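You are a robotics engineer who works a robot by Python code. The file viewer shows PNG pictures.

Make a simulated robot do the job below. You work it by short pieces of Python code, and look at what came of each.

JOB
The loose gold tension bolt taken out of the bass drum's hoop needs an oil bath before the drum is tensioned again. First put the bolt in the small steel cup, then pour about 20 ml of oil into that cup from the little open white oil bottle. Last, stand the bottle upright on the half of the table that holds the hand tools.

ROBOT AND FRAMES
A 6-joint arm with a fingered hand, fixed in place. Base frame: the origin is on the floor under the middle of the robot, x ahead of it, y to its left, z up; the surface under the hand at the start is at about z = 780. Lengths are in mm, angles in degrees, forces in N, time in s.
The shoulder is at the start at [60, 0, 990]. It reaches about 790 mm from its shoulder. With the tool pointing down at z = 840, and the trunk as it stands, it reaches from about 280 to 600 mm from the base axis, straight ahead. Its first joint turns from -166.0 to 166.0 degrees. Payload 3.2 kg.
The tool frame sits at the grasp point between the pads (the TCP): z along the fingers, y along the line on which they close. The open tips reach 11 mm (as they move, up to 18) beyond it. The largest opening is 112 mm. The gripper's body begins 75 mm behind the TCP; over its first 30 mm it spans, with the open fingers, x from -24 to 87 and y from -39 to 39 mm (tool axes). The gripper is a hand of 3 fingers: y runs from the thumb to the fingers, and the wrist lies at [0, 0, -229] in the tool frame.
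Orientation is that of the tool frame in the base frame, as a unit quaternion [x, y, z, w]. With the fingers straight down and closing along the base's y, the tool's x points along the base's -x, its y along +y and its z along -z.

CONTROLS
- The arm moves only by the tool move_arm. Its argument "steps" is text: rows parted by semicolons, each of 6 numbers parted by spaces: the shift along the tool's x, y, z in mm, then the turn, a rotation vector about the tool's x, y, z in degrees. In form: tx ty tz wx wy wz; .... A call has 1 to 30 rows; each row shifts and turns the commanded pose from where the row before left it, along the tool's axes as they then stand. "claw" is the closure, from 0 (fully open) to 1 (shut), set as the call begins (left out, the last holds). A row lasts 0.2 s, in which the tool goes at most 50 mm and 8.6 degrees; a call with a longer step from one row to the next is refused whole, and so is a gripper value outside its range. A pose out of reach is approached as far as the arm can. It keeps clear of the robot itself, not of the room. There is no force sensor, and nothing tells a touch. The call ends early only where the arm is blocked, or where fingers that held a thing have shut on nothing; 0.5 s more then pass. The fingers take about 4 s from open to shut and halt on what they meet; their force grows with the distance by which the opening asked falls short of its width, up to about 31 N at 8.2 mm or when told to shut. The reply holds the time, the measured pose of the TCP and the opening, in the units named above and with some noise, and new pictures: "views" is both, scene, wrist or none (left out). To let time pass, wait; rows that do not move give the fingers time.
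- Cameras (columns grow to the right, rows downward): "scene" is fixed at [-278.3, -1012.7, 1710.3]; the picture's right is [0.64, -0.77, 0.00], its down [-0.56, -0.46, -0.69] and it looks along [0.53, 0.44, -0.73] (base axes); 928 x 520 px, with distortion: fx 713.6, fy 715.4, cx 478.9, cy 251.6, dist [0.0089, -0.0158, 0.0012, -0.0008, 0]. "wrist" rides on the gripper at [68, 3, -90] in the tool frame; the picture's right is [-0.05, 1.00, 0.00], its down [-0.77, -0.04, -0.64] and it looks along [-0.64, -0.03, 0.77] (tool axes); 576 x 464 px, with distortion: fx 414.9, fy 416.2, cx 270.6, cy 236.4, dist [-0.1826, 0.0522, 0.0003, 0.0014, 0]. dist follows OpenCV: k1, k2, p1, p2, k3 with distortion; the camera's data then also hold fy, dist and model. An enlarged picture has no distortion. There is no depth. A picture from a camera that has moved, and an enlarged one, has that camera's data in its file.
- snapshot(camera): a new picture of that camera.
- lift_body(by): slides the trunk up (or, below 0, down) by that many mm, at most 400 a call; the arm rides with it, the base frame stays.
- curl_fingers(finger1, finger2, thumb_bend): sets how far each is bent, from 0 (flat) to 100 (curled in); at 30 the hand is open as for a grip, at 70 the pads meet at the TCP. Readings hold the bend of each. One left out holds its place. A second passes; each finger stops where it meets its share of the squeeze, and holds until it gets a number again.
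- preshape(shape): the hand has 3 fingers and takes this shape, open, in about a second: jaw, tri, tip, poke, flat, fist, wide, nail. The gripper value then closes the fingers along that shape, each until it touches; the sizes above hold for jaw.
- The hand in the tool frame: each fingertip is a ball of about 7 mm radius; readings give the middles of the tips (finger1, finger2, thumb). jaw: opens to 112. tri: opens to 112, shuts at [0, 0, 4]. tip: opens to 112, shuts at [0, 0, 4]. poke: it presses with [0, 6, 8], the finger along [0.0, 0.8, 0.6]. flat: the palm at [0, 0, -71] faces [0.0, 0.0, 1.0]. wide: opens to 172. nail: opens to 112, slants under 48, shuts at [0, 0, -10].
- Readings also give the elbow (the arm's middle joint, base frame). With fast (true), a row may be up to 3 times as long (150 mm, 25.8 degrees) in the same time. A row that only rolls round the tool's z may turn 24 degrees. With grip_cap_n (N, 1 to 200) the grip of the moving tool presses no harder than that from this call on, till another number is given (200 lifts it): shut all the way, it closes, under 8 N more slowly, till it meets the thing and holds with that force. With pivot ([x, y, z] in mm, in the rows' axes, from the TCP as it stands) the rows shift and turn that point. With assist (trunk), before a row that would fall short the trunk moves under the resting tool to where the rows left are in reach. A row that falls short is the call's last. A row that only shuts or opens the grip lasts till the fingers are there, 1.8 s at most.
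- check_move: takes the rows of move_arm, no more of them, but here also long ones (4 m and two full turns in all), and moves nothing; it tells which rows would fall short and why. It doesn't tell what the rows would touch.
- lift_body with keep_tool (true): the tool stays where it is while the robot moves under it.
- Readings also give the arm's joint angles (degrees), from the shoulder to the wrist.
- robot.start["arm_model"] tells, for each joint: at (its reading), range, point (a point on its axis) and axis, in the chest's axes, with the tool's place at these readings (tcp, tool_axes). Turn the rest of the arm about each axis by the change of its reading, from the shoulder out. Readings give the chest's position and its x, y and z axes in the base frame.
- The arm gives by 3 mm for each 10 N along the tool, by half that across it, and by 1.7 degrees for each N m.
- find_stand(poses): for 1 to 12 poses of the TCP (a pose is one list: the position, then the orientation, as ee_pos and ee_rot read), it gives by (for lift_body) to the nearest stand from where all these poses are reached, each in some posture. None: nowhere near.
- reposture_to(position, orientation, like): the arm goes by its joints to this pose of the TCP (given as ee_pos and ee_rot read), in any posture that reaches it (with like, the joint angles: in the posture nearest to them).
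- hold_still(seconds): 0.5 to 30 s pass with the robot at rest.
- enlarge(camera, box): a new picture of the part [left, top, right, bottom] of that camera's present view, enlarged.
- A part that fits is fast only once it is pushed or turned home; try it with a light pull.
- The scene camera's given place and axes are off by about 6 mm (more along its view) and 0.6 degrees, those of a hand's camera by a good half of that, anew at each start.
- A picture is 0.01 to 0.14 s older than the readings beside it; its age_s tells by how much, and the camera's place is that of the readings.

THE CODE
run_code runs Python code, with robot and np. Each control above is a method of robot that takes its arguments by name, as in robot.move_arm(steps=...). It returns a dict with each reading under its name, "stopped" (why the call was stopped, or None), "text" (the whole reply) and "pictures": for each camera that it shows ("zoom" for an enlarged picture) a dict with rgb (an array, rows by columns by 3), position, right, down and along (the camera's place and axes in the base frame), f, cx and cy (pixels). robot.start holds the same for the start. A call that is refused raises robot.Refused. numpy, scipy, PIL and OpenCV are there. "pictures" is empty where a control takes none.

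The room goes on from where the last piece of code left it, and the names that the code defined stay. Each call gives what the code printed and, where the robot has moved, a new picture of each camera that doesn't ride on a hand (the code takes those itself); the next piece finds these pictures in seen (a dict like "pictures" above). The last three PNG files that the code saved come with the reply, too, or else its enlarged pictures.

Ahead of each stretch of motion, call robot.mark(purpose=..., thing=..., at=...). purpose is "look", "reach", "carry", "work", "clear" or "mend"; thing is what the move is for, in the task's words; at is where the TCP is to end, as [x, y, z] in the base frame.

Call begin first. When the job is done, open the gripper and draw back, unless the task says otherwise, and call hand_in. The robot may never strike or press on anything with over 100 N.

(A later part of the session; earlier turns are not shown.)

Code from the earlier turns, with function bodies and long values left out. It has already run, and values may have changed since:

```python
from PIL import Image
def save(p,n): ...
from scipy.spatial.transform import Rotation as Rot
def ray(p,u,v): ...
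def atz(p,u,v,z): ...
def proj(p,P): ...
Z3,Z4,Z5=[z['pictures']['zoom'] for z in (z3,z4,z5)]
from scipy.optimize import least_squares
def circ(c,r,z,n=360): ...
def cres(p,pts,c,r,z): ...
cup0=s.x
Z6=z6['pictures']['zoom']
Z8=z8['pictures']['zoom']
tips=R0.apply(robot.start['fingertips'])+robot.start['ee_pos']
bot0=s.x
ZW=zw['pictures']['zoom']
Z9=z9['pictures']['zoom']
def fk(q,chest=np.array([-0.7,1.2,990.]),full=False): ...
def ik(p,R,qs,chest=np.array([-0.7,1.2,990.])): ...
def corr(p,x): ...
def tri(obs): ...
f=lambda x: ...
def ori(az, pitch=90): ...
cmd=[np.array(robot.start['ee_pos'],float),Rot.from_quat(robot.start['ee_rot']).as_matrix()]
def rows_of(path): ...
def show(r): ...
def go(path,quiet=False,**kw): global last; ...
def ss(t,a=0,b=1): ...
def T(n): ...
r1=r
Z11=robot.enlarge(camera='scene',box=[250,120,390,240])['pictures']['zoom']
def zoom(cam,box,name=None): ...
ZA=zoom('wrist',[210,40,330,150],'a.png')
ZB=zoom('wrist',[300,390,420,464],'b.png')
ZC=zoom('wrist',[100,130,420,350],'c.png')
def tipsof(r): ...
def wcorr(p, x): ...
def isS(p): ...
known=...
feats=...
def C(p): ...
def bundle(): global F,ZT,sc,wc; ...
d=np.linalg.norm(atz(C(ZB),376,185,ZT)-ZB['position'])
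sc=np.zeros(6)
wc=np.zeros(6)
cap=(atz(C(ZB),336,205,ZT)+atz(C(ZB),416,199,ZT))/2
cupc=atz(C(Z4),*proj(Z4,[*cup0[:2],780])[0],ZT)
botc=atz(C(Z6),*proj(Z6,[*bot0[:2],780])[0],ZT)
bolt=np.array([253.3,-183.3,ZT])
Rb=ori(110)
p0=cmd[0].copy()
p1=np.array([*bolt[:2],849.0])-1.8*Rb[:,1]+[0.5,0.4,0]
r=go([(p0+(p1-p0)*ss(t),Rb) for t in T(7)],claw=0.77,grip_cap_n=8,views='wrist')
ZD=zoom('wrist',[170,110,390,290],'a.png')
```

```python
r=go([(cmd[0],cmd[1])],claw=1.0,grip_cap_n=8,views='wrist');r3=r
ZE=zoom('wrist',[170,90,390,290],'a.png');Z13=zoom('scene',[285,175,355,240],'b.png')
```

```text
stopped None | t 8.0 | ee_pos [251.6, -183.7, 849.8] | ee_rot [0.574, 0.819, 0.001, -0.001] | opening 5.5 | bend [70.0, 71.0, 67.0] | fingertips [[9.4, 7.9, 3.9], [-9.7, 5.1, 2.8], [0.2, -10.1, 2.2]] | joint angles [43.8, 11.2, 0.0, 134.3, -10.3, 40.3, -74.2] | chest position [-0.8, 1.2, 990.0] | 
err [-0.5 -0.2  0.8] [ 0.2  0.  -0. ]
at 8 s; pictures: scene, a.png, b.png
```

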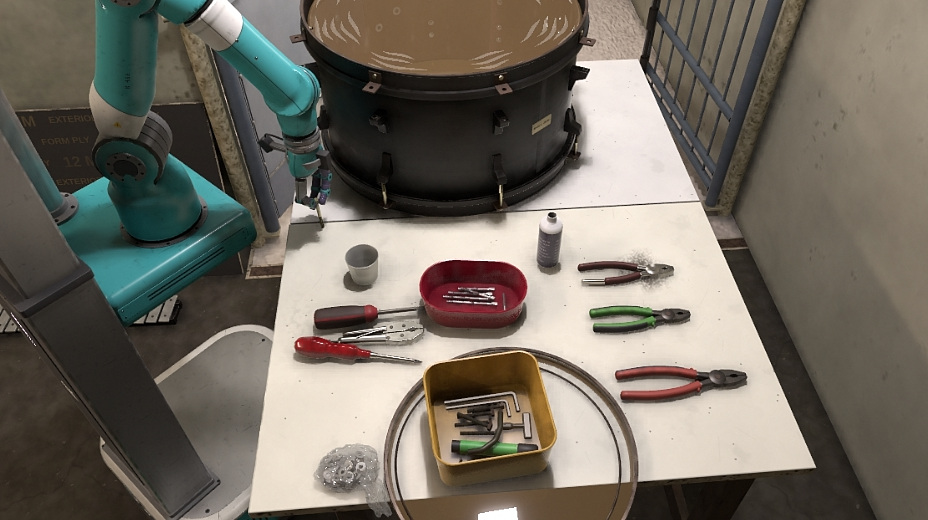

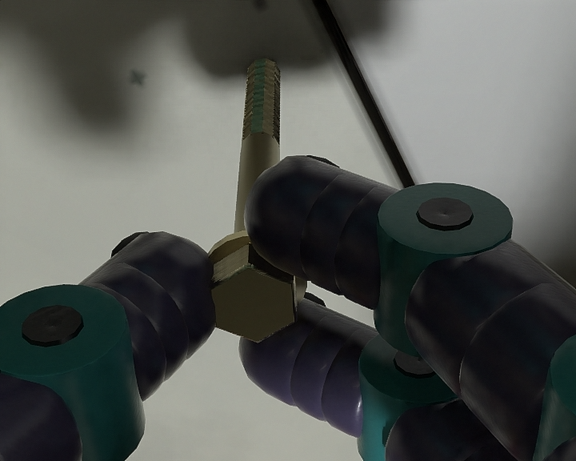

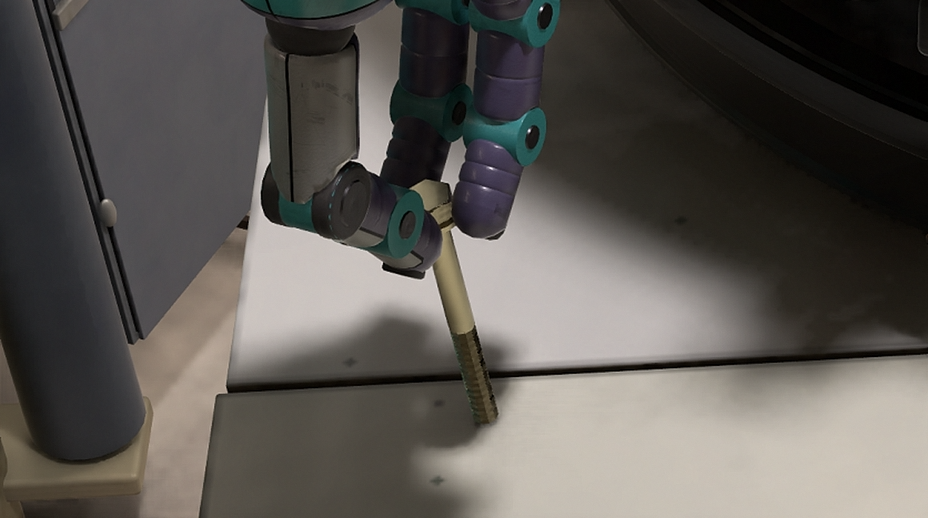

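```python
robot.mark(purpose='carry',thing='gold tension bolt',at=[228,-328,849])
p0=cmd[0].copy();u10=np.array([np.cos(np.radians(10)),np.sin(np.radians(10)),0])
p1=np.array([*cupc[:2],918.])+5*u10
path=[(p0+(p1-p0)*np.array([ss(t,.1,.65),ss(t,.15,1),ss(t,0,.5)]),ori(110-100*(0.5*ss(t,.1,1)+0.5*np.clip((t-.1)/.9,0,1)),90+10*ss(t,.5,1))) for t in T(18)]
r=go(path,views='wrist');r4=r;W4=r['pictures']['wrist'];save(W4,'c.png')
ZF=zoom('wrist',[150,10,400,230],'a.png');Z14=zoom('scene',[315,190,405,295],'b.png')
```

```text
stopped stopped in row 17: the held thing left the tool; the commanded pose is now the measured one | t 11.8 | ee_pos [225.6, -326.2, 918.0] | ee_rot [0.989, 0.126, -0.08, 0.011] | opening 0.0 | bend [72.0, 72.0, 71.0] | fingertips [[10.5, 1.7, 3.9], [-10.5, 2.0, 4.4], [-0.4, -4.9, 3.2]] | joint angles [57.4, 20.8, 0.0, 101.6, -30.0, 71.6, 3.5] | chest position [-0.8, 1.2, 990.0] | 
err [-0.4  1.9  0. ] [ 0.1 -0.7  4.5]
at 12 s; pictures: scene, c.png, a.png, b.png
```

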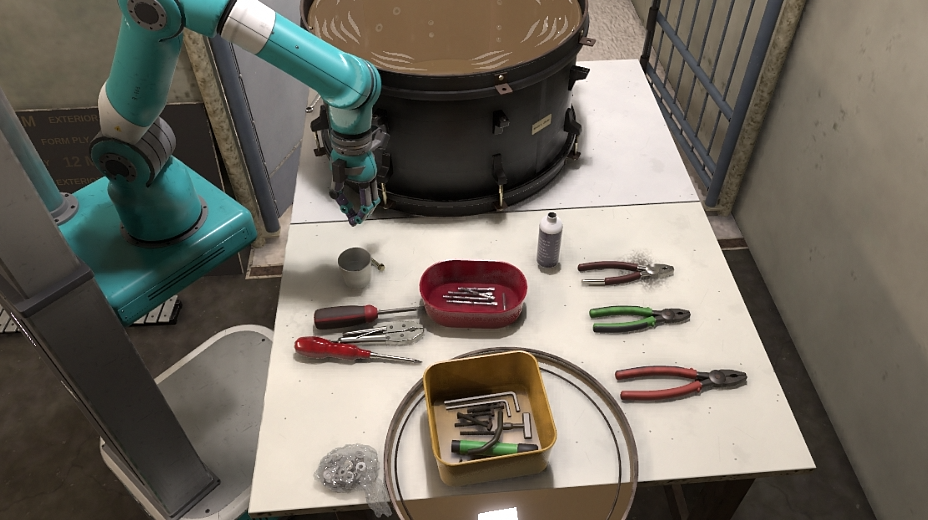

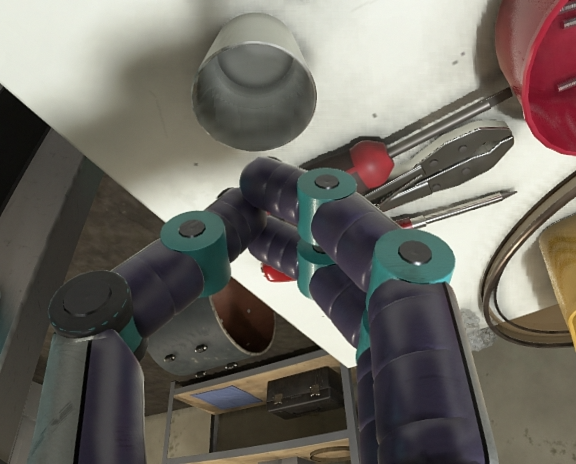

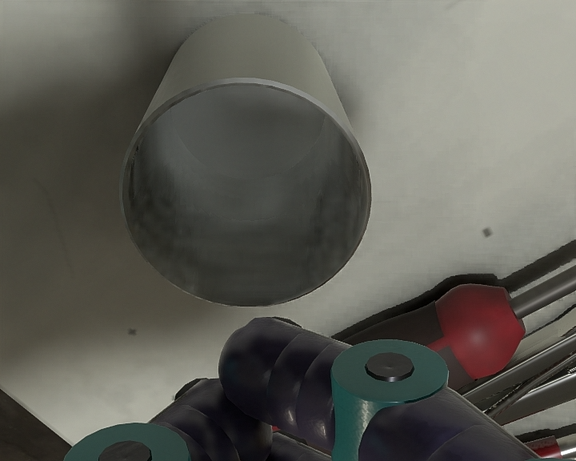

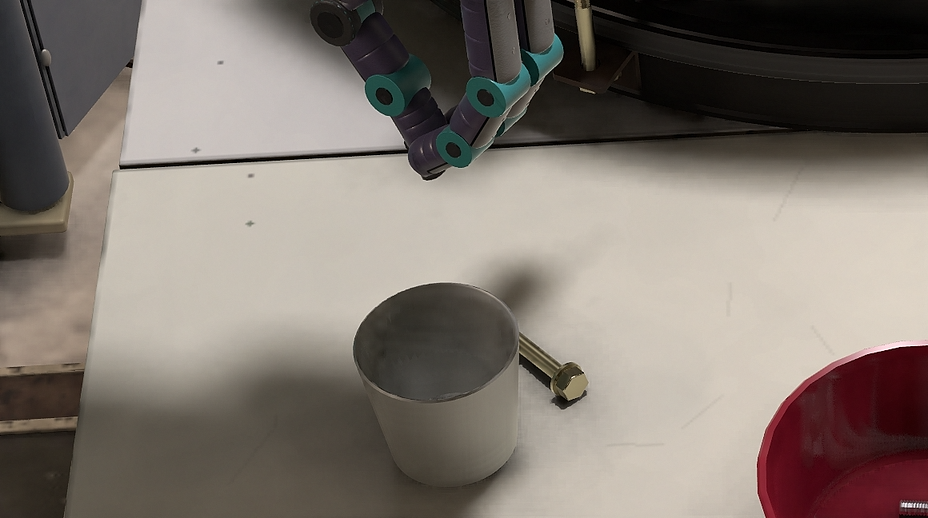

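```python
cmd[0]=np.array(r4['ee_pos']);cmd[1]=Rot.from_quat(r4['ee_rot']).as_matrix()
print(r4['text'])
Z15=zoom('scene',[335,240,395,292],'a.png')
w=robot.snapshot(camera='wrist');W5=w['pictures']['wrist'];save(W5,'b.png');print(w['text'],W5['position'],W4['position'])
rimW=[(121,200),(135,135),(180,93),(245,77),(310,95),(355,140),(371,195),(355,255),(310,292),(250,306),(190,296),(140,258)]
rimS=[(353,350),(368,312),(405,289),(445,282),(490,292),(517,320),(516,355),(490,385),(440,403),(395,398),(365,378)]
botS=[(398,468),(420,482),(450,487),(480,481),(505,464)]
f=lambda x:cres(C(ZF),rimW,x[:2],x[2],x[3])+cres(C(Z14),rimS,x[:2],x[2],x[3])+cres(C(Z14),botS,x[:2],x[4],ZT)
s=least_squares(f,[207,-324,28,830,22]);print(s.x,np.round(s.fun,1));cup1=s.x
print('head top',atz(C(Z14),575,387,ZT+6.7),'flange',atz(C(Z14),566,380,ZT+6.7),'shank',atz(C(Z14),522,344,ZT+4.5))
```

```text
t: 11.8
ee_pos: [225.6, -326.2, 918.0]
ee_rot: [0.989, 0.126, -0.08, 0.011]
opening: 0.0
shape: tri
bend: [72.0, 72.0, 71.0]
fingertips: [[10.5, 1.7, 3.9], [-10.5, 2.0, 4.4], [-0.4, -4.9, 3.2]]
joint angles: [57.4, 20.8, 0.0, 101.6, -30.0, 71.6, 3.5]
elbow: [132.6, -112.7, 1253.8]
joints allow a turn about the tool's z of: [170.0, -170.0]
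trunk travel left (down, up): [-473.0, 117.0]
chest position: [-0.8, 1.2, 990.0]
chest axes: [[1.0, 0.0, 0.0001], [0.0, 1.0, 0.0], [-0.0001, 0.0, 1.0]]
stopped in row 17: the held thing left the tool; the commanded pose is now the measured one
taken [ 305.6 -307.9  996.2] [ 305.6 -307.9  996.2]
[ 207.8 -324.7   28.3  830.3   22.8] [ 0.6  0.5  0.2 -0.1 -0.5 -0.9 -0.8 -0.  -0.3 -0.1  1.2  1.7 -0.9 -0.4 -0.5 -0.5 -0.   0.5  0.8  0.8  0.3 -0.5 -1.2 -0.5 -0.5  0.1  0.5  0.4]
head top [ 248.1 -345.5  787.6] flange [ 248.4 -340.7  787.6] shank [ 251.8 -314.7  785.4]
at 12 s; pictures: a.png, b.png
```

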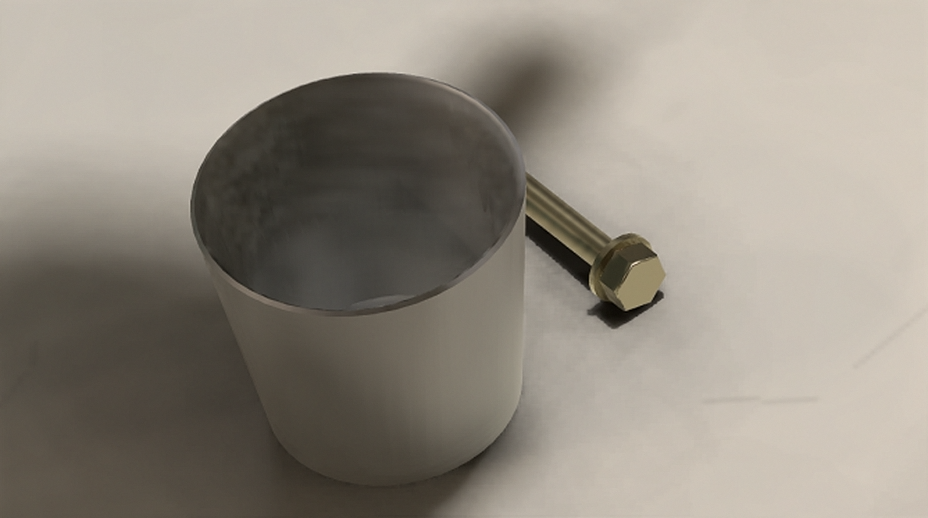

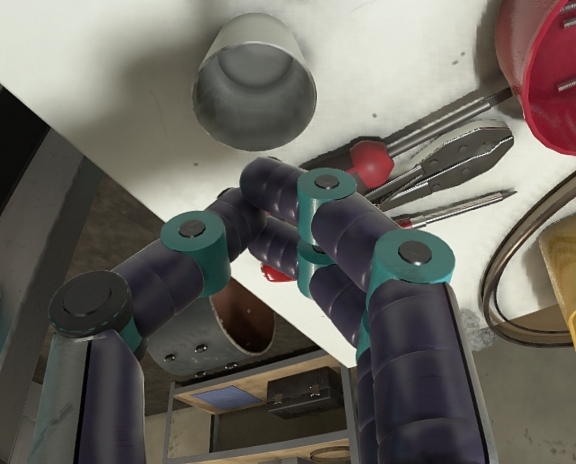

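```python
def uv(az):return np.array([np.cos(np.radians(az)),np.sin(np.radians(az)),0])
ht=atz(C(Z15),641,284,ZT+6.9);sh=atz(C(Z15),527,192,ZT+5);print(ht,sh,np.degrees(np.arctan2(*(sh-ht)[1::-1])))
g=np.array([248.1,-345.5,0])+55*uv(82.5)
robot.mark(purpose='mend',thing='gold tension bolt',at=[float(g[0]),float(g[1]),780.])
r=robot.preshape(shape='nail');show(r)
p0=cmd[0].copy();p1=g+[0,0,850]
path=[(p0+(p1-p0)*np.array([ss(t,0.1,1),ss(t,0,.9),ss(t,.3,1)]),ori(14.5+64.5*ss(t,0,.85),99.3-5.3*ss(t))) for t in T(16)]
r=go(path,claw=0.83,views='wrist');r5=r;W6=r['pictures']['wrist'];save(W6,'c.png')
ZG=zoom('wrist',[60,50,400,330],'a.png');Z16=zoom('scene',[305,190,405,295],'b.png')
```

```text
[ 248.1 -346.1  787.8] [ 251.8 -313.7  785.9] 83.62084194316807
stopped None | t 12.7 | ee_pos [225.6, -326.3, 917.9] | ee_rot [0.989, 0.126, -0.08, 0.011] | opening 111.2 | bend [34.0, 32.0, 32.0] | fingertips [[9.9, 56.2, 6.5], [-9.6, 58.2, 6.3], [0.6, -59.9, 4.6]] | joint angles [57.4, 20.8, 0.0, 101.6, -30.0, 71.6, 3.4] | chest position [-0.7, 1.2, 990.0] | 
err [ 0.  -0.1 -0.1] [0. 0. 0.]
stopped None | t 16.2 | ee_pos [256.0, -291.4, 850.2] | ee_rot [0.773, 0.634, -0.028, 0.022] | opening 19.6 | bend [69.0, 69.0, 51.0] | fingertips [[10.4, 15.7, -10.1], [-10.1, 15.5, -9.4], [-0.2, -16.5, -10.9]] | joint angles [54.0, 21.9, 0.0, 116.9, -16.8, 44.9, -50.6] | chest position [-0.7, 1.1, 990.0] | 
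err [ 0.7 -0.4  0.2] [-0.1  0.1 -0.3]
at 16 s; pictures: scene, c.png, a.png, b.png
```

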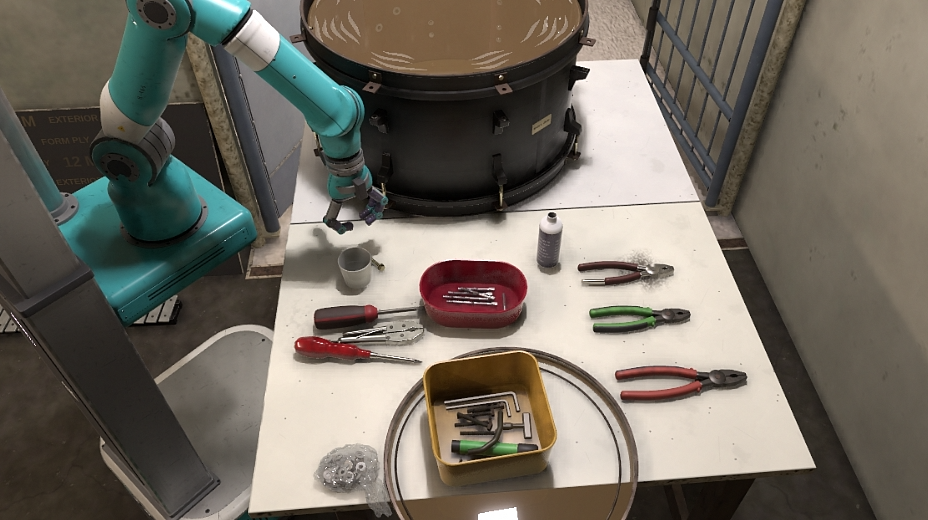

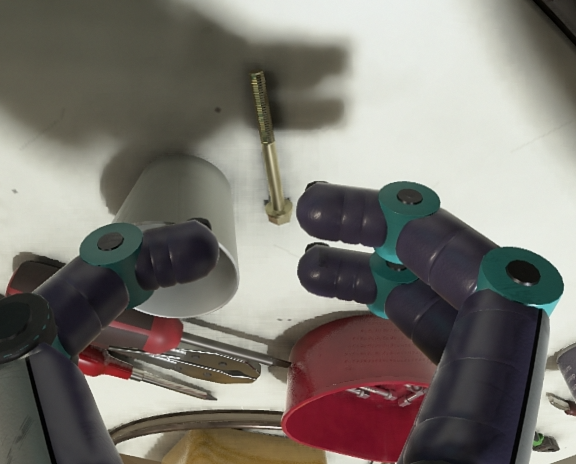

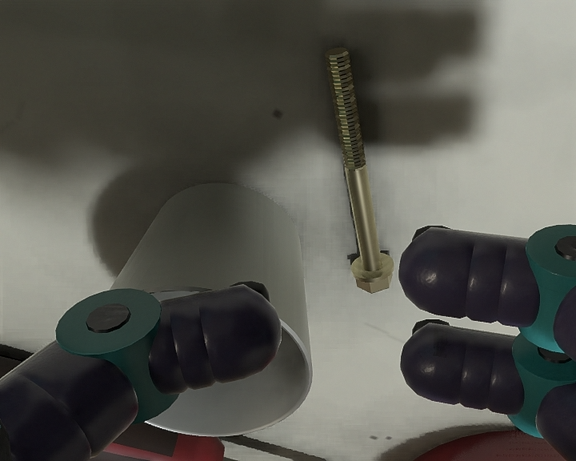

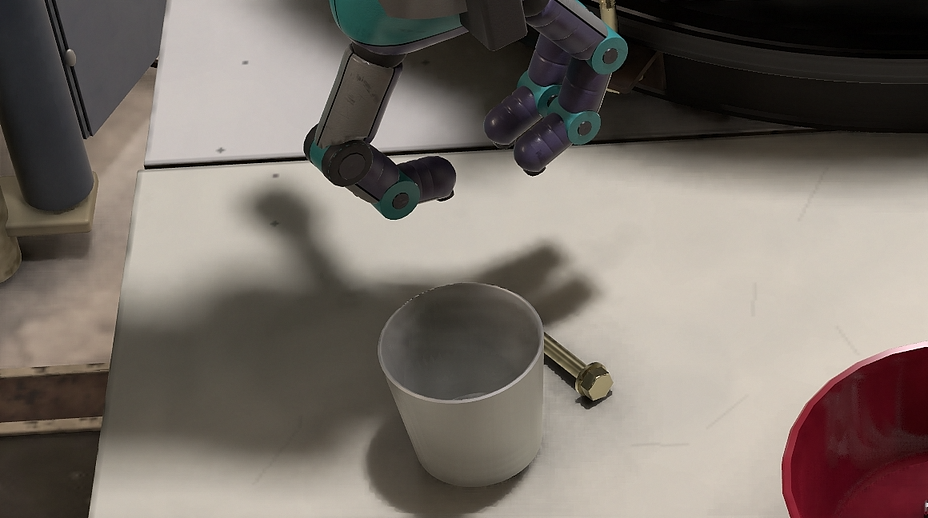

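```python
ZH=zoom('wrist',[190,60,350,235],'a.png');ZI=zoom('wrist',[0,200,260,420],'b.png');Z17=zoom('scene',[315,190,395,240],'c.png')
foot=atz(C(ZG),337,53,ZT+3);fl=atz(C(ZG),371,266,ZT+6.7);print(foot,fl,np.linalg.norm(foot-fl),np.degrees(np.arctan2(*(foot-fl)[1::-1])))
print(tri([(C(ZG),371,267),(C(Z15),621,269)]))
rimG=[(285,323),(305,345),(312,375),(303,405),(275,428),(230,437),(185,433),(152,424)]
botG=[(175,193),(200,184),(230,182),(265,190),(290,210)]
f=lambda x:cres(C(ZF),rimW,x[:2],x[2],x[3])+cres(C(Z14),rimS,x[:2],x[2],x[3])+cres(C(Z14),botS,x[:2],x[4],ZT)+cres(C(ZG),rimG,x[:2],x[2],x[3])+cres(C(ZG),botG,x[:2],x[4],ZT)
s=least_squares(f,[207,-324,28,830,22]);print(s.x,np.round(s.fun,1));cup1=s.x
ax=(foot-fl)/np.linalg.norm(foot-fl)
for az in (79,82):
  for e in (13,15):
    g=foot-e*ax;Rg=ori(az,94)
    rt=(circ(cup1[:2],cup1[2],cup1[3])-g)@Rg;print(az,e,g,rt[rt[:,0].argmax()])
print(proj(C(Z17),tipsof(r5)))
```

```text
[ 254.8 -276.5  783.9] [ 248.4 -338.9  787.6] 62.793219906375995 84.117886748846
(array([ 248.5, -340.1,  786.8]), [np.float64(0.4165721867906022), np.float64(0.41657218679056623)])
[ 207.7 -325.3   28.2  831.    22.3] [ 1.1  1.2  0.9  0.5 -0.2 -1.  -1.3 -0.8 -1.1 -0.8  0.8  1.8 -0.7 -0.3 -0.6 -0.7 -0.3  0.3  0.7  0.9  0.6 -0.2 -0.8 -0.  -0.2  0.1  0.5  0.4 -0.9
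 -0.5 -0.7  0.2  1.2  0.7  0.   0.  -0.2 -0.8 -0.5  0.4  0.4]
79 13 [ 253.5 -289.4  784.6] [-18.9 -38.3 -45.1]
79 15 [ 253.3 -291.4  784.8] [-16.9 -38.4 -45.2]
82 13 [ 253.5 -289.4  784.6] [-16.8 -40.5 -45.3]
82 15 [ 253.3 -291.4  784.8] [-14.8 -40.6 -45.3]
[[551.9 256.3]
 [617.6 320.7]
 [417.7 369.4]]
at 16 s; pictures: a.png, b.png, c.png
```

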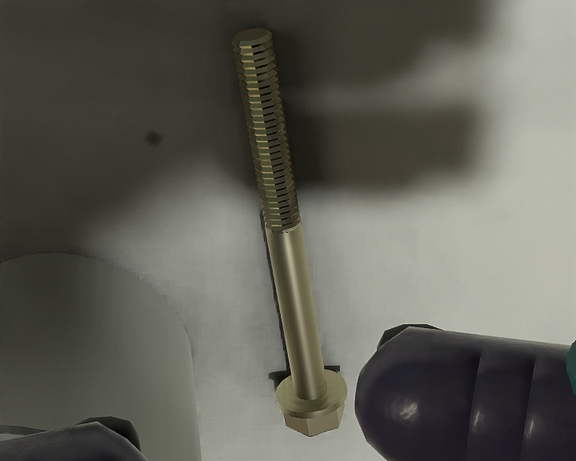

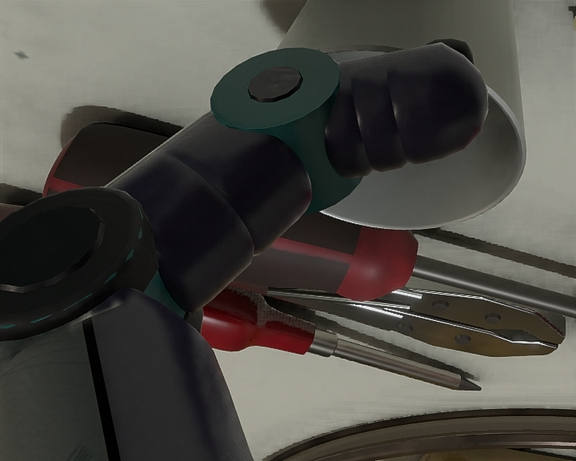

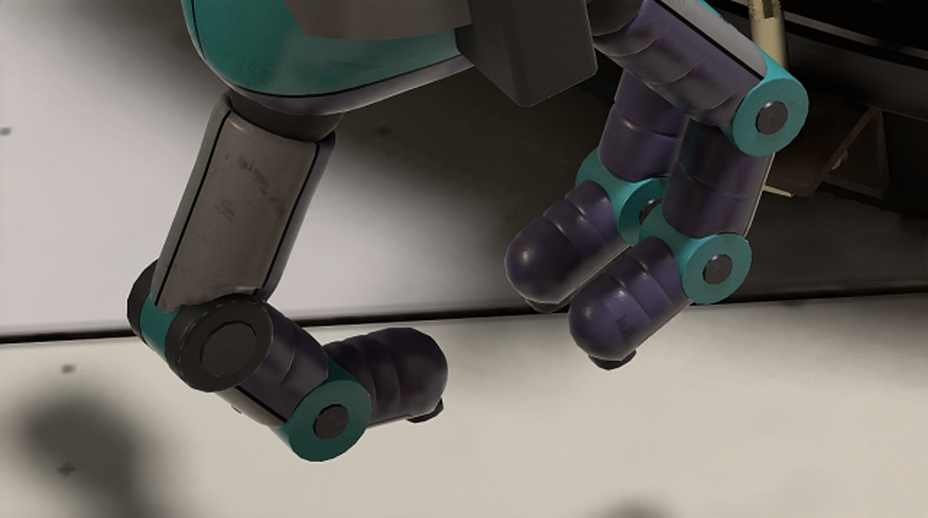

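```python
g=foot-14.5*ax;g[1]-=0.4;Rg=ori(81,93.5)
p1=np.array([g[0],g[1],778.0])-[0.3,0,0];p0=cmd[0].copy()
top=p1-Rg[:,2]*(p0[2]-p1[2])/(-Rg[2,2])
path=[(top+(p1-top)*ss(t)+(p0-top)*(1-ss(t,0,.35)),ori(79+2*ss(t,0,.35),94-.5*ss(t,0,.35))) for t in T(10)]
r=go(path,views='wrist');r6=r;save(r['pictures']['wrist'],'c.png')
ZJ=zoom('wrist',[150,120,400,340],'a.png');Z18=zoom('scene',[315,215,405,295],'b.png')
```

```text
stopped None | t 18.5 | ee_pos [252.7, -291.4, 777.5] | ee_rot [0.761, 0.648, -0.024, 0.019] | opening 19.4 | bend [69.0, 69.0, 51.0] | fingertips [[10.4, 15.7, -10.1], [-10.1, 15.5, -9.4], [-0.2, -16.5, -10.9]] | joint angles [54.7, 32.7, 0.0, 119.4, -13.4, 29.6, -47.9] | chest position [-0.8, 1.2, 990.1] | 
err [-0.3 -0.1 -0.5] [ 0.   0.1 -0.2]
at 19 s; pictures: scene, c.png, a.png, b.png
```

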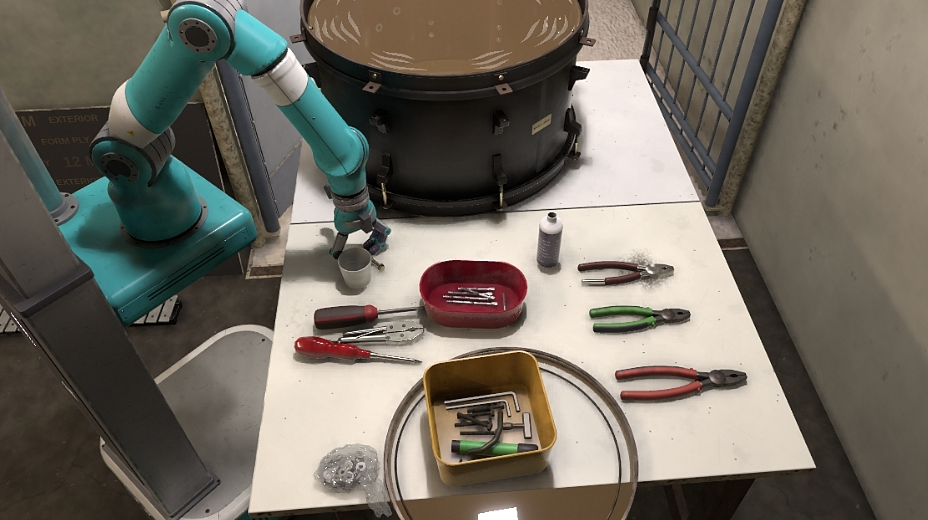

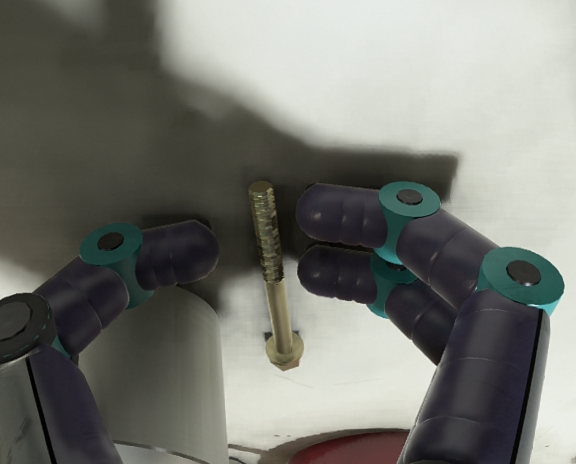

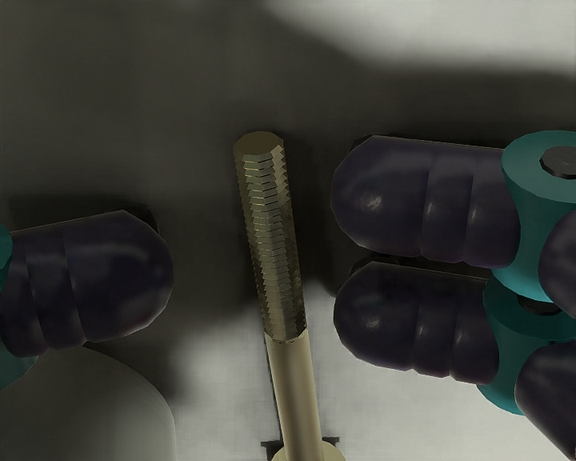

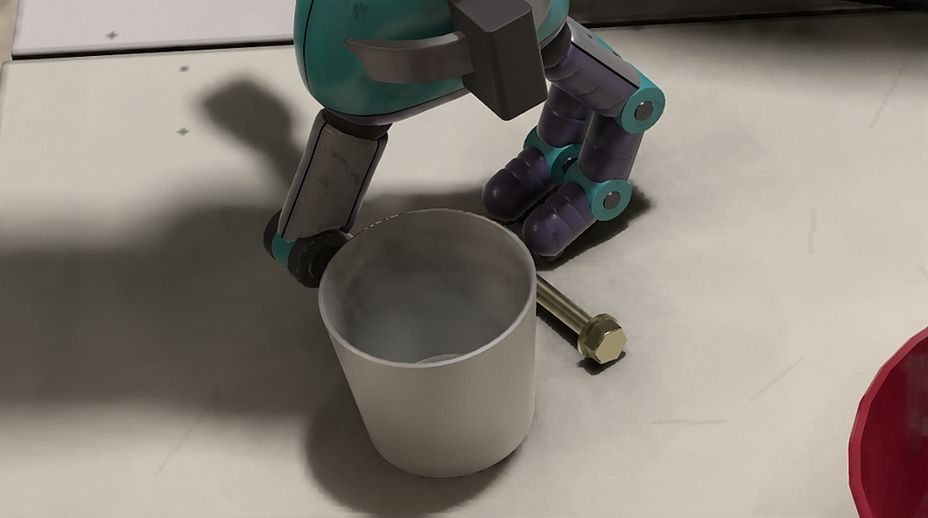

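```python
ZK=zoom('wrist',[220,160,350,380],'a.png');ZL=zoom('wrist',[170,165,350,305],'b.png')
im=ZL['rgb'].astype(float);Image.fromarray((255*(im/255)**0.5).astype('uint8')).save('b.png')
Z19=zoom('scene',[358,235,398,275]);Image.fromarray((255*(Z19['rgb']/255)**0.6).astype('uint8')).save('c.png')
P,e=tri([(C(ZJ),260,143),(C(ZH),253,35)]);print(P,e)
intool=lambda r,P:Rot.from_quat(r['ee_rot']).inv().apply(np.array(P)-r['ee_pos'])
print(intool(r6,P),tipsof(r6))
print(tri([(C(r6['pictures']['wrist']),285,348),(C(ZH),311,395),(C(Z15),621,269)]))
```

```text
[ 255.4 -274.7  787.8] [np.float64(0.04436693501655239), np.float64(0.04436693501648966)]
[ 16.3   0.  -11.4] [[ 270.  -283.   786.9]
 [ 266.5 -303.3  787.5]
 [ 236.5 -288.3  788.4]]
(array([ 248.6, -340.5,  787.5]), [np.float64(0.5331172954080893), np.float64(0.5408021038243241), np.float64(0.1655885044860167)])
at 19 s; pictures: a.png, b.png, c.png
```

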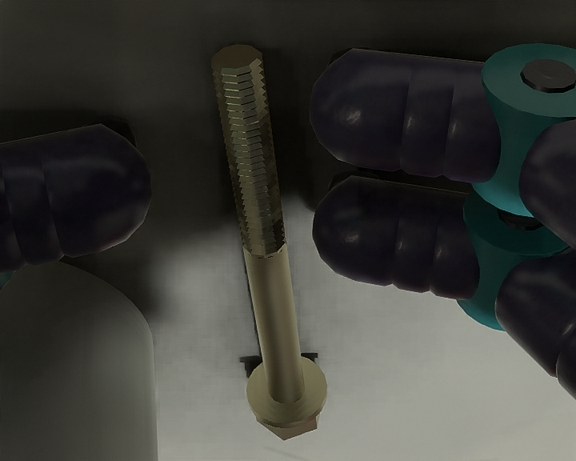

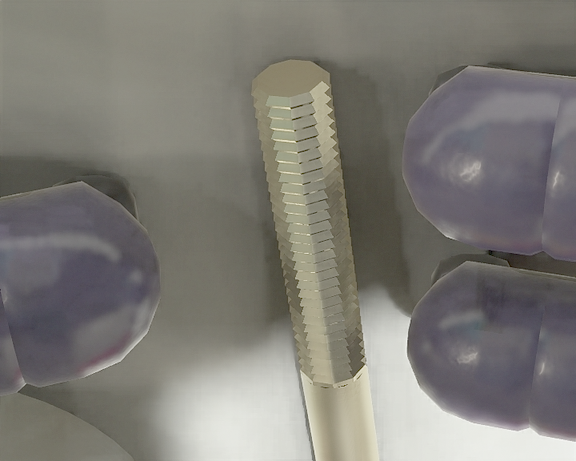

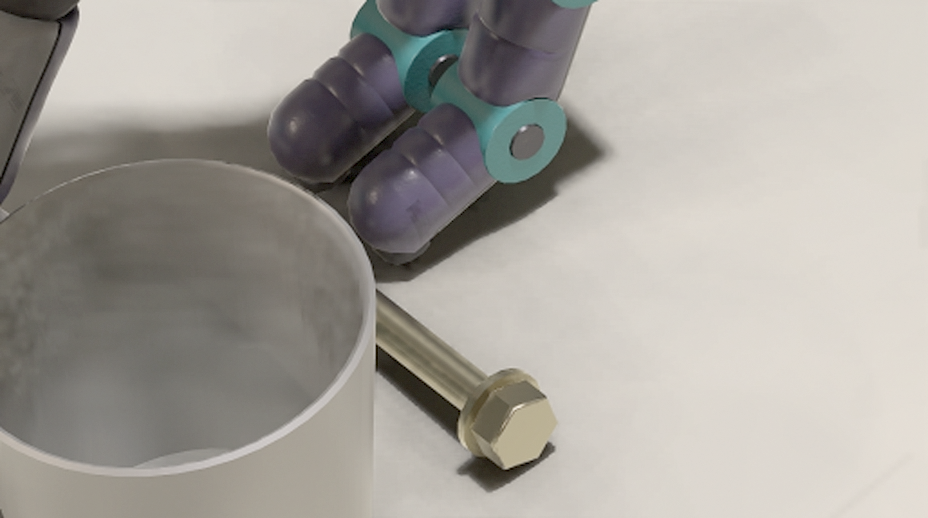

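```python
r=go([(cmd[0]+[0,0,-1.6],cmd[1])])
r=go([(cmd[0],cmd[1])],claw=1.0,grip_cap_n=5,views='wrist');r7=r
def bright(p,n,g=.6):Image.fromarray((255*(p['rgb']/255)**g).astype('uint8')).save(n)
ZM=zoom('wrist',[190,160,350,380]);bright(ZM,'a.png');Z20=zoom('scene',[330,230,400,295],'b.png')
```

```text
stopped None | t 19.2 | ee_pos [252.8, -291.4, 777.0] | ee_rot [0.761, 0.648, -0.024, 0.019] | opening 19.7 | bend [70.0, 69.0, 51.0] | fingertips [[10.4, 15.7, -10.1], [-10.1, 15.5, -9.4], [-0.2, -16.5, -10.9]] | joint angles [54.8, 32.8, 0.0, 119.4, -13.3, 29.5, -47.9] | chest position [-0.8, 1.3, 990.1] | 
err [-0.2 -0.1  0.6] [ 0.   0.1 -0.2]
stopped None | t 20.6 | ee_pos [253.7, -291.8, 776.4] | ee_rot [0.761, 0.648, -0.024, 0.019] | opening 2.4 | bend [75.0, 75.0, 91.0] | fingertips [[11.1, 5.8, -11.6], [-10.1, 5.3, -9.8], [0.3, -10.1, -10.9]] | joint angles [54.7, 32.8, 0.0, 119.4, -13.4, 29.5, -47.8] | chest position [-0.9, 1.2, 990.0] | 
err [ 0.7 -0.5  0. ] [ 0.   0.1 -0.2]
at 21 s; pictures: scene, a.png, b.png
```

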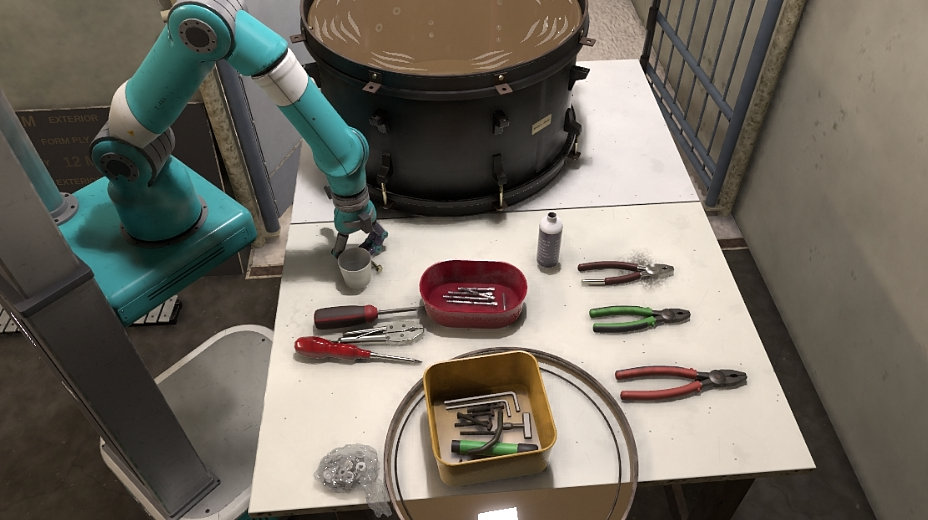

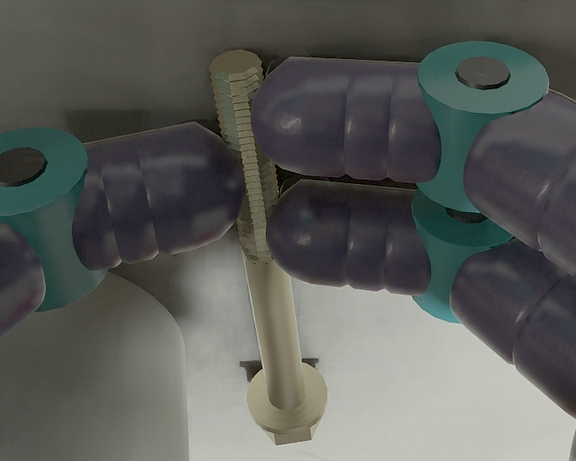

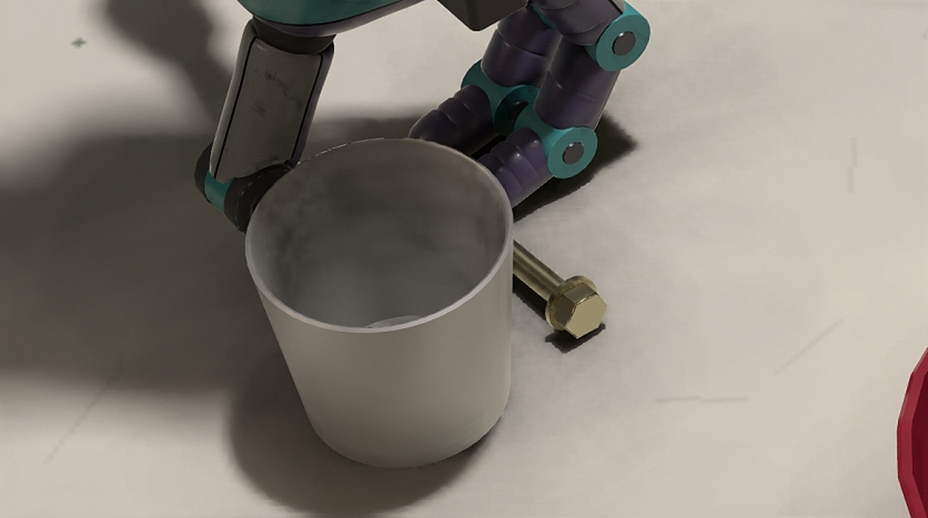

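```python
p0=cmd[0].copy();R_=cmd[1]
r=go([(p0-R_[:,2]*d,R_) for d in (5,13,20)],views='wrist');r8=r
ZN=zoom('wrist',[190,160,350,380]);bright(ZN,'a.png');Z21=zoom('scene',[330,230,400,295],'b.png')
```

```text
stopped None | t 21.6 | ee_pos [254.4, -290.4, 796.5] | ee_rot [0.761, 0.648, -0.024, 0.019] | opening 1.2 | bend [75.0, 75.0, 92.0] | fingertips [[10.2, 7.0, -9.8], [-10.2, 5.0, -10.7], [-0.4, -8.3, -11.1]] | joint angles [54.6, 29.6, 0.0, 119.4, -13.8, 33.3, -49.3] | chest position [-0.7, 1.2, 990.0] | 
err [ 1.2 -0.3  0.1] [ 0.   0.1 -0.2]
at 22 s; pictures: scene, a.png, b.png
```

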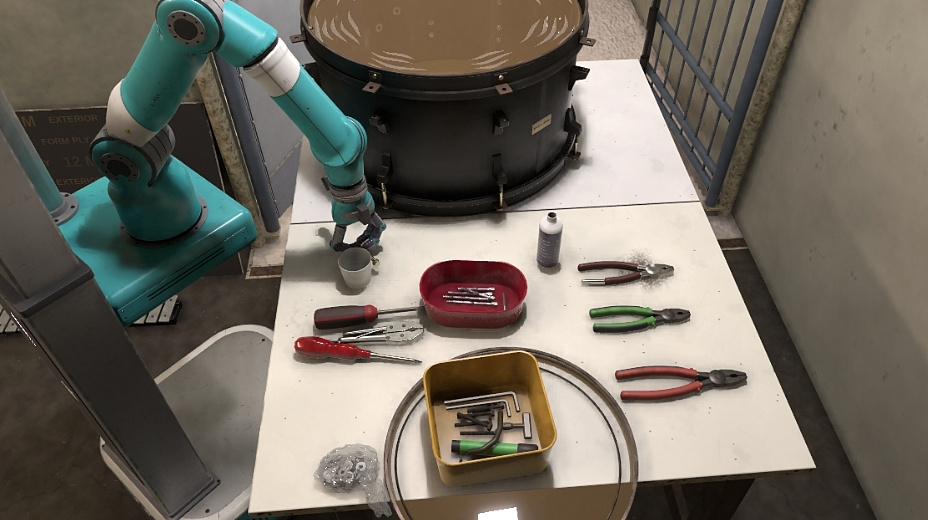

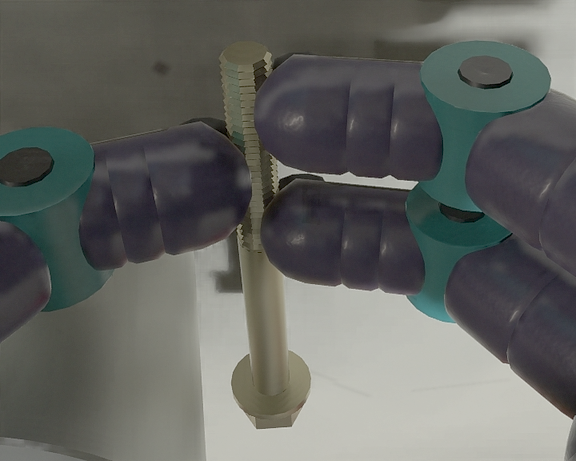

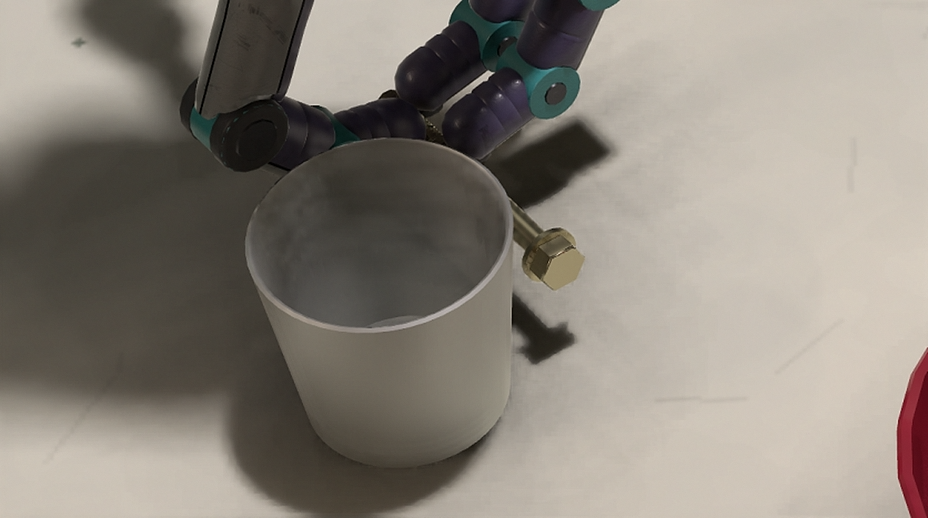

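```python
P,e=tri([(C(ZN),271,383),(C(Z21),549,255)]);flT=intool(r8,P);print(P,e,flT)
headT=flT+[-4,0,0.3]
cupc=np.array([207.8,-325.0,780.]);RIM=830.5
robot.mark(purpose='carry',thing='gold tension bolt',at=[232,-322,846])
p0=cmd[0].copy();R_=cmd[1];h0=p0+R_@headT
path=[];h1=np.array([*cupc[:2],838.])-3*uv(10)
N=24
for i in range(1,N+1):
    t=i/N
    up=min(8*i-3,46) if i<7 else 47
    z=h0[2]+up+(h1[2]-h0[2]-47)*ss(i,13,N)
    xy=(h0+np.array([2,2.8,0])*up/47)[:2];xy=xy+(h1[:2]-xy)*ss(i,5.5,14)
    k=0.5*ss(i,6,N)+0.5*np.clip((i-6)/(N-6),0,1)
    R=ori(81-71*k,93.5-61.5*k)
    path.append((np.r_[xy,z]-R@headT,R))
q=np.array(r8['joint angles'])
for p,R in path:
    q,e=ik(p,R,q);print(p,p+R@headT,q,round(e,1))
print(robot.check_move(steps=rows_of(path))['text'])
```

```text
[ 241.3 -338.3  804.8] [np.float64(0.054132315491875235), np.float64(0.05413231549201907)] [-49.7  -5.3  -5.2]
[ 253.4 -289.8  801.4] [ 239.9 -341.7  809.5] [ 54.7  28.8   0.  119.1 -13.8  34.4 -50.2] 0.0
[ 253.8 -289.3  809.4] [ 240.2 -341.2  817.5] [ 54.6  27.5   0.  118.9 -14.   36.1 -50.8] 0.0
[ 254.1 -288.9  817.4] [ 240.5 -340.7  825.5] [ 54.5  26.3   0.  118.6 -14.3  37.9 -51.4] 0.0
[ 254.5 -288.4  825.4] [ 240.9 -340.2  833.5] [ 54.4  25.1   0.  118.3 -14.6  39.6 -52. ] 0.0
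[ 254.8 -287.9  833.4] [ 241.2 -339.8  841.5] [ 54.3  24.    0.  118.  -14.9  41.4 -52.6] 0.0
[ 254.8 -287.3  841.4] [ 241.2 -339.1  849.5] [ 54.2  22.8   0.  117.6 -15.3  43.2 -53.2] 0.0
[ 254.3 -286.5  845.2] [ 238.6 -338.   851.5] [ 55.1  23.    0.  116.1 -13.8  46.4 -54.6] 0.0
[ 252.3 -285.4  847.5] [ 234.  -336.3  851.5] [ 56.5  23.4   0.  114.7 -11.9  49.5 -56.1] 0.0
[ 249.4 -284.3  850.3] [ 228.1 -334.1  851.5] [ 58.3  23.8   0.  113.3  -9.9  53.  -57.7] 0.0
[ 246.2 -283.4  853.4] [ 221.6 -331.7  851.5] [ 60.4  24.3   0.  111.9  -7.6  56.7 -59.4] 0.0
[ 243.3 -283.3  856.8] [ 215.4 -329.4  851.5] [ 62.9  25.    0.  110.4  -5.3  60.5 -60.9] 0.0
[ 241.2 -284.   860.5] [ 210.  -327.4  851.5] [ 65.5  25.8   0.  108.9  -2.8  64.2 -62.4] 0.0
[ 240.5 -286.   864.2] [ 206.3 -326.   851.5] [ 68.2  26.8   0.  107.4  -0.1  67.8 -63.6] 0.0
[ 241.7 -289.3  867.7] [ 204.8 -325.5  851.2] [ 70.7  28.    0.  105.9   2.9  71.1 -64.6] 0.0
[ 243.7 -293.6  870.6] [ 204.8 -325.5  850.4] [ 73.3  29.3   0.  104.7   6.3  73.8 -65.4] 0.0
[ 245.  -298.1  873. ] [ 204.8 -325.5  849.1] [ 75.9  30.5   0.  104.2  10.   75.8 -66.3] 0.0
[ 245.7 -302.7  874.9] [ 204.8 -325.5  847.5] [ 78.4  31.5   0.  104.3  14.1  77.2 -67.5] 0.0
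[ 245.7 -307.1  876.3] [ 204.8 -325.5  845.7] [ 81.   32.4   0.  105.1  18.3  78.1 -68.8] 0.0
[ 245.  -311.4  877.4] [ 204.8 -325.5  843.9] [ 83.4  33.1   0.  106.3  22.7  78.8 -70.6] 0.0
[ 243.9 -315.2  878.2] [ 204.8 -325.5  842.1] [ 85.6  33.8   0.  107.8  26.9  79.2 -72.6] 0.0
[ 242.5 -318.5  878.9] [ 204.8 -325.5  840.5] [ 87.6  34.3   0.  109.5  31.   79.6 -74.8] 0.0
[ 240.9 -321.3  879.5] [ 204.8 -325.5  839.2] [ 89.4  34.8   0.  111.3  34.6  79.9 -77.1] 0.0
[ 239.3 -323.4  880.1] [ 204.8 -325.5  838.3] [ 90.8  35.2   0.  112.9  37.7  80.4 -79.2] 0.0
[ 237.9 -325.1  881. ] [ 204.8 -325.5  838. ] [ 92.   35.5   0.  114.3  40.2  80.8 -81.1] 0.0
every row is in reach
fingertips at the last pose, as now bent (base frame): [[237.0, -331.0, 895.0], [226.0, -332.0, 878.0], [228.0, -318.0, 887.0]]
at 22 s; pictures: scene
```

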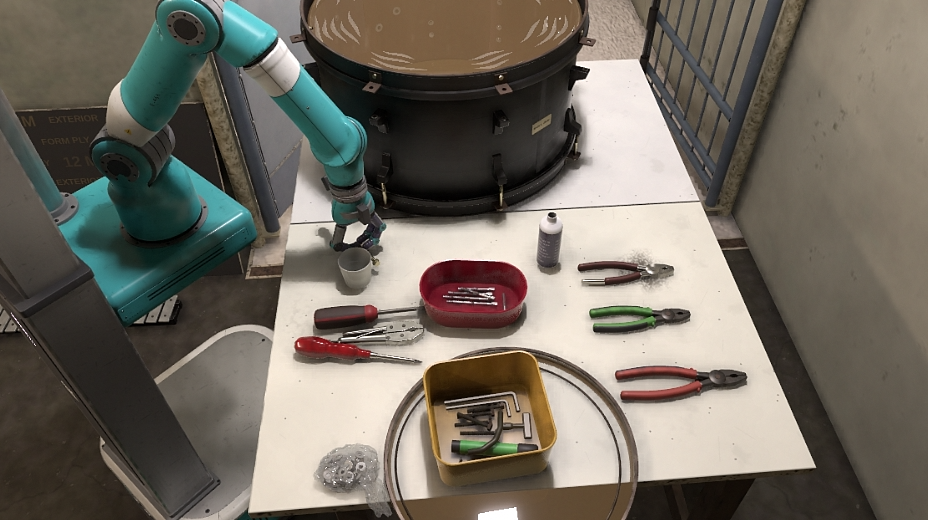

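```python
path=[];N=22
for i in range(1,N+1):
    up=min(8*i-3,46) if i<7 else 47
    z=h0[2]+up+(h1[2]-h0[2]-47)*ss(i,12,N)
    xy=h0[:2]+np.array([6.5,0])*min(1,up/13)+np.array([0,2.8])*up/47;xy=xy+(h1[:2]-xy)*ss(i,5.5,13)
    k=0.5*ss(i,6,N)+0.5*np.clip((i-6)/(N-6),0,1)
    R=ori(81-71*k,93.5-61.5*k)
    path.append((np.r_[xy,z]-R@headT,R))
r=go(path,views='wrist');r9=r;W9=r['pictures']['wrist'];save(W9,'c.png')
ZO=zoom('wrist',[160,160,380,464]);bright(ZO,'a.png');Z22=zoom('scene',[310,205,400,295],'b.png')
world=lambda r,P:Rot.from_quat(r['ee_rot']).apply(P)+r['ee_pos']
print(proj(C(Z22),world(r,flT)),proj(C(ZO),world(r,flT)))
```

```text
stopped None | t 26.4 | ee_pos [237.4, -324.8, 881.6] | ee_rot [0.871, 0.075, 0.484, -0.04] | opening 0.5 | bend [75.0, 75.0, 90.0] | fingertips [[10.2, 7.0, -9.8], [-10.2, 5.0, -10.7], [-0.3, -9.4, -10.2]] | joint angles [92.2, 35.3, 0.0, 114.9, 40.4, 80.7, -81.6] | chest position [-0.8, 1.2, 990.0] | 
err [-0.5  0.3  0.6] [-0.1 -0.1 -0.2]
[[449.5 286.9]] [[267.3 265. ]]
at 26 s; pictures: scene, c.png, a.png, b.png
```

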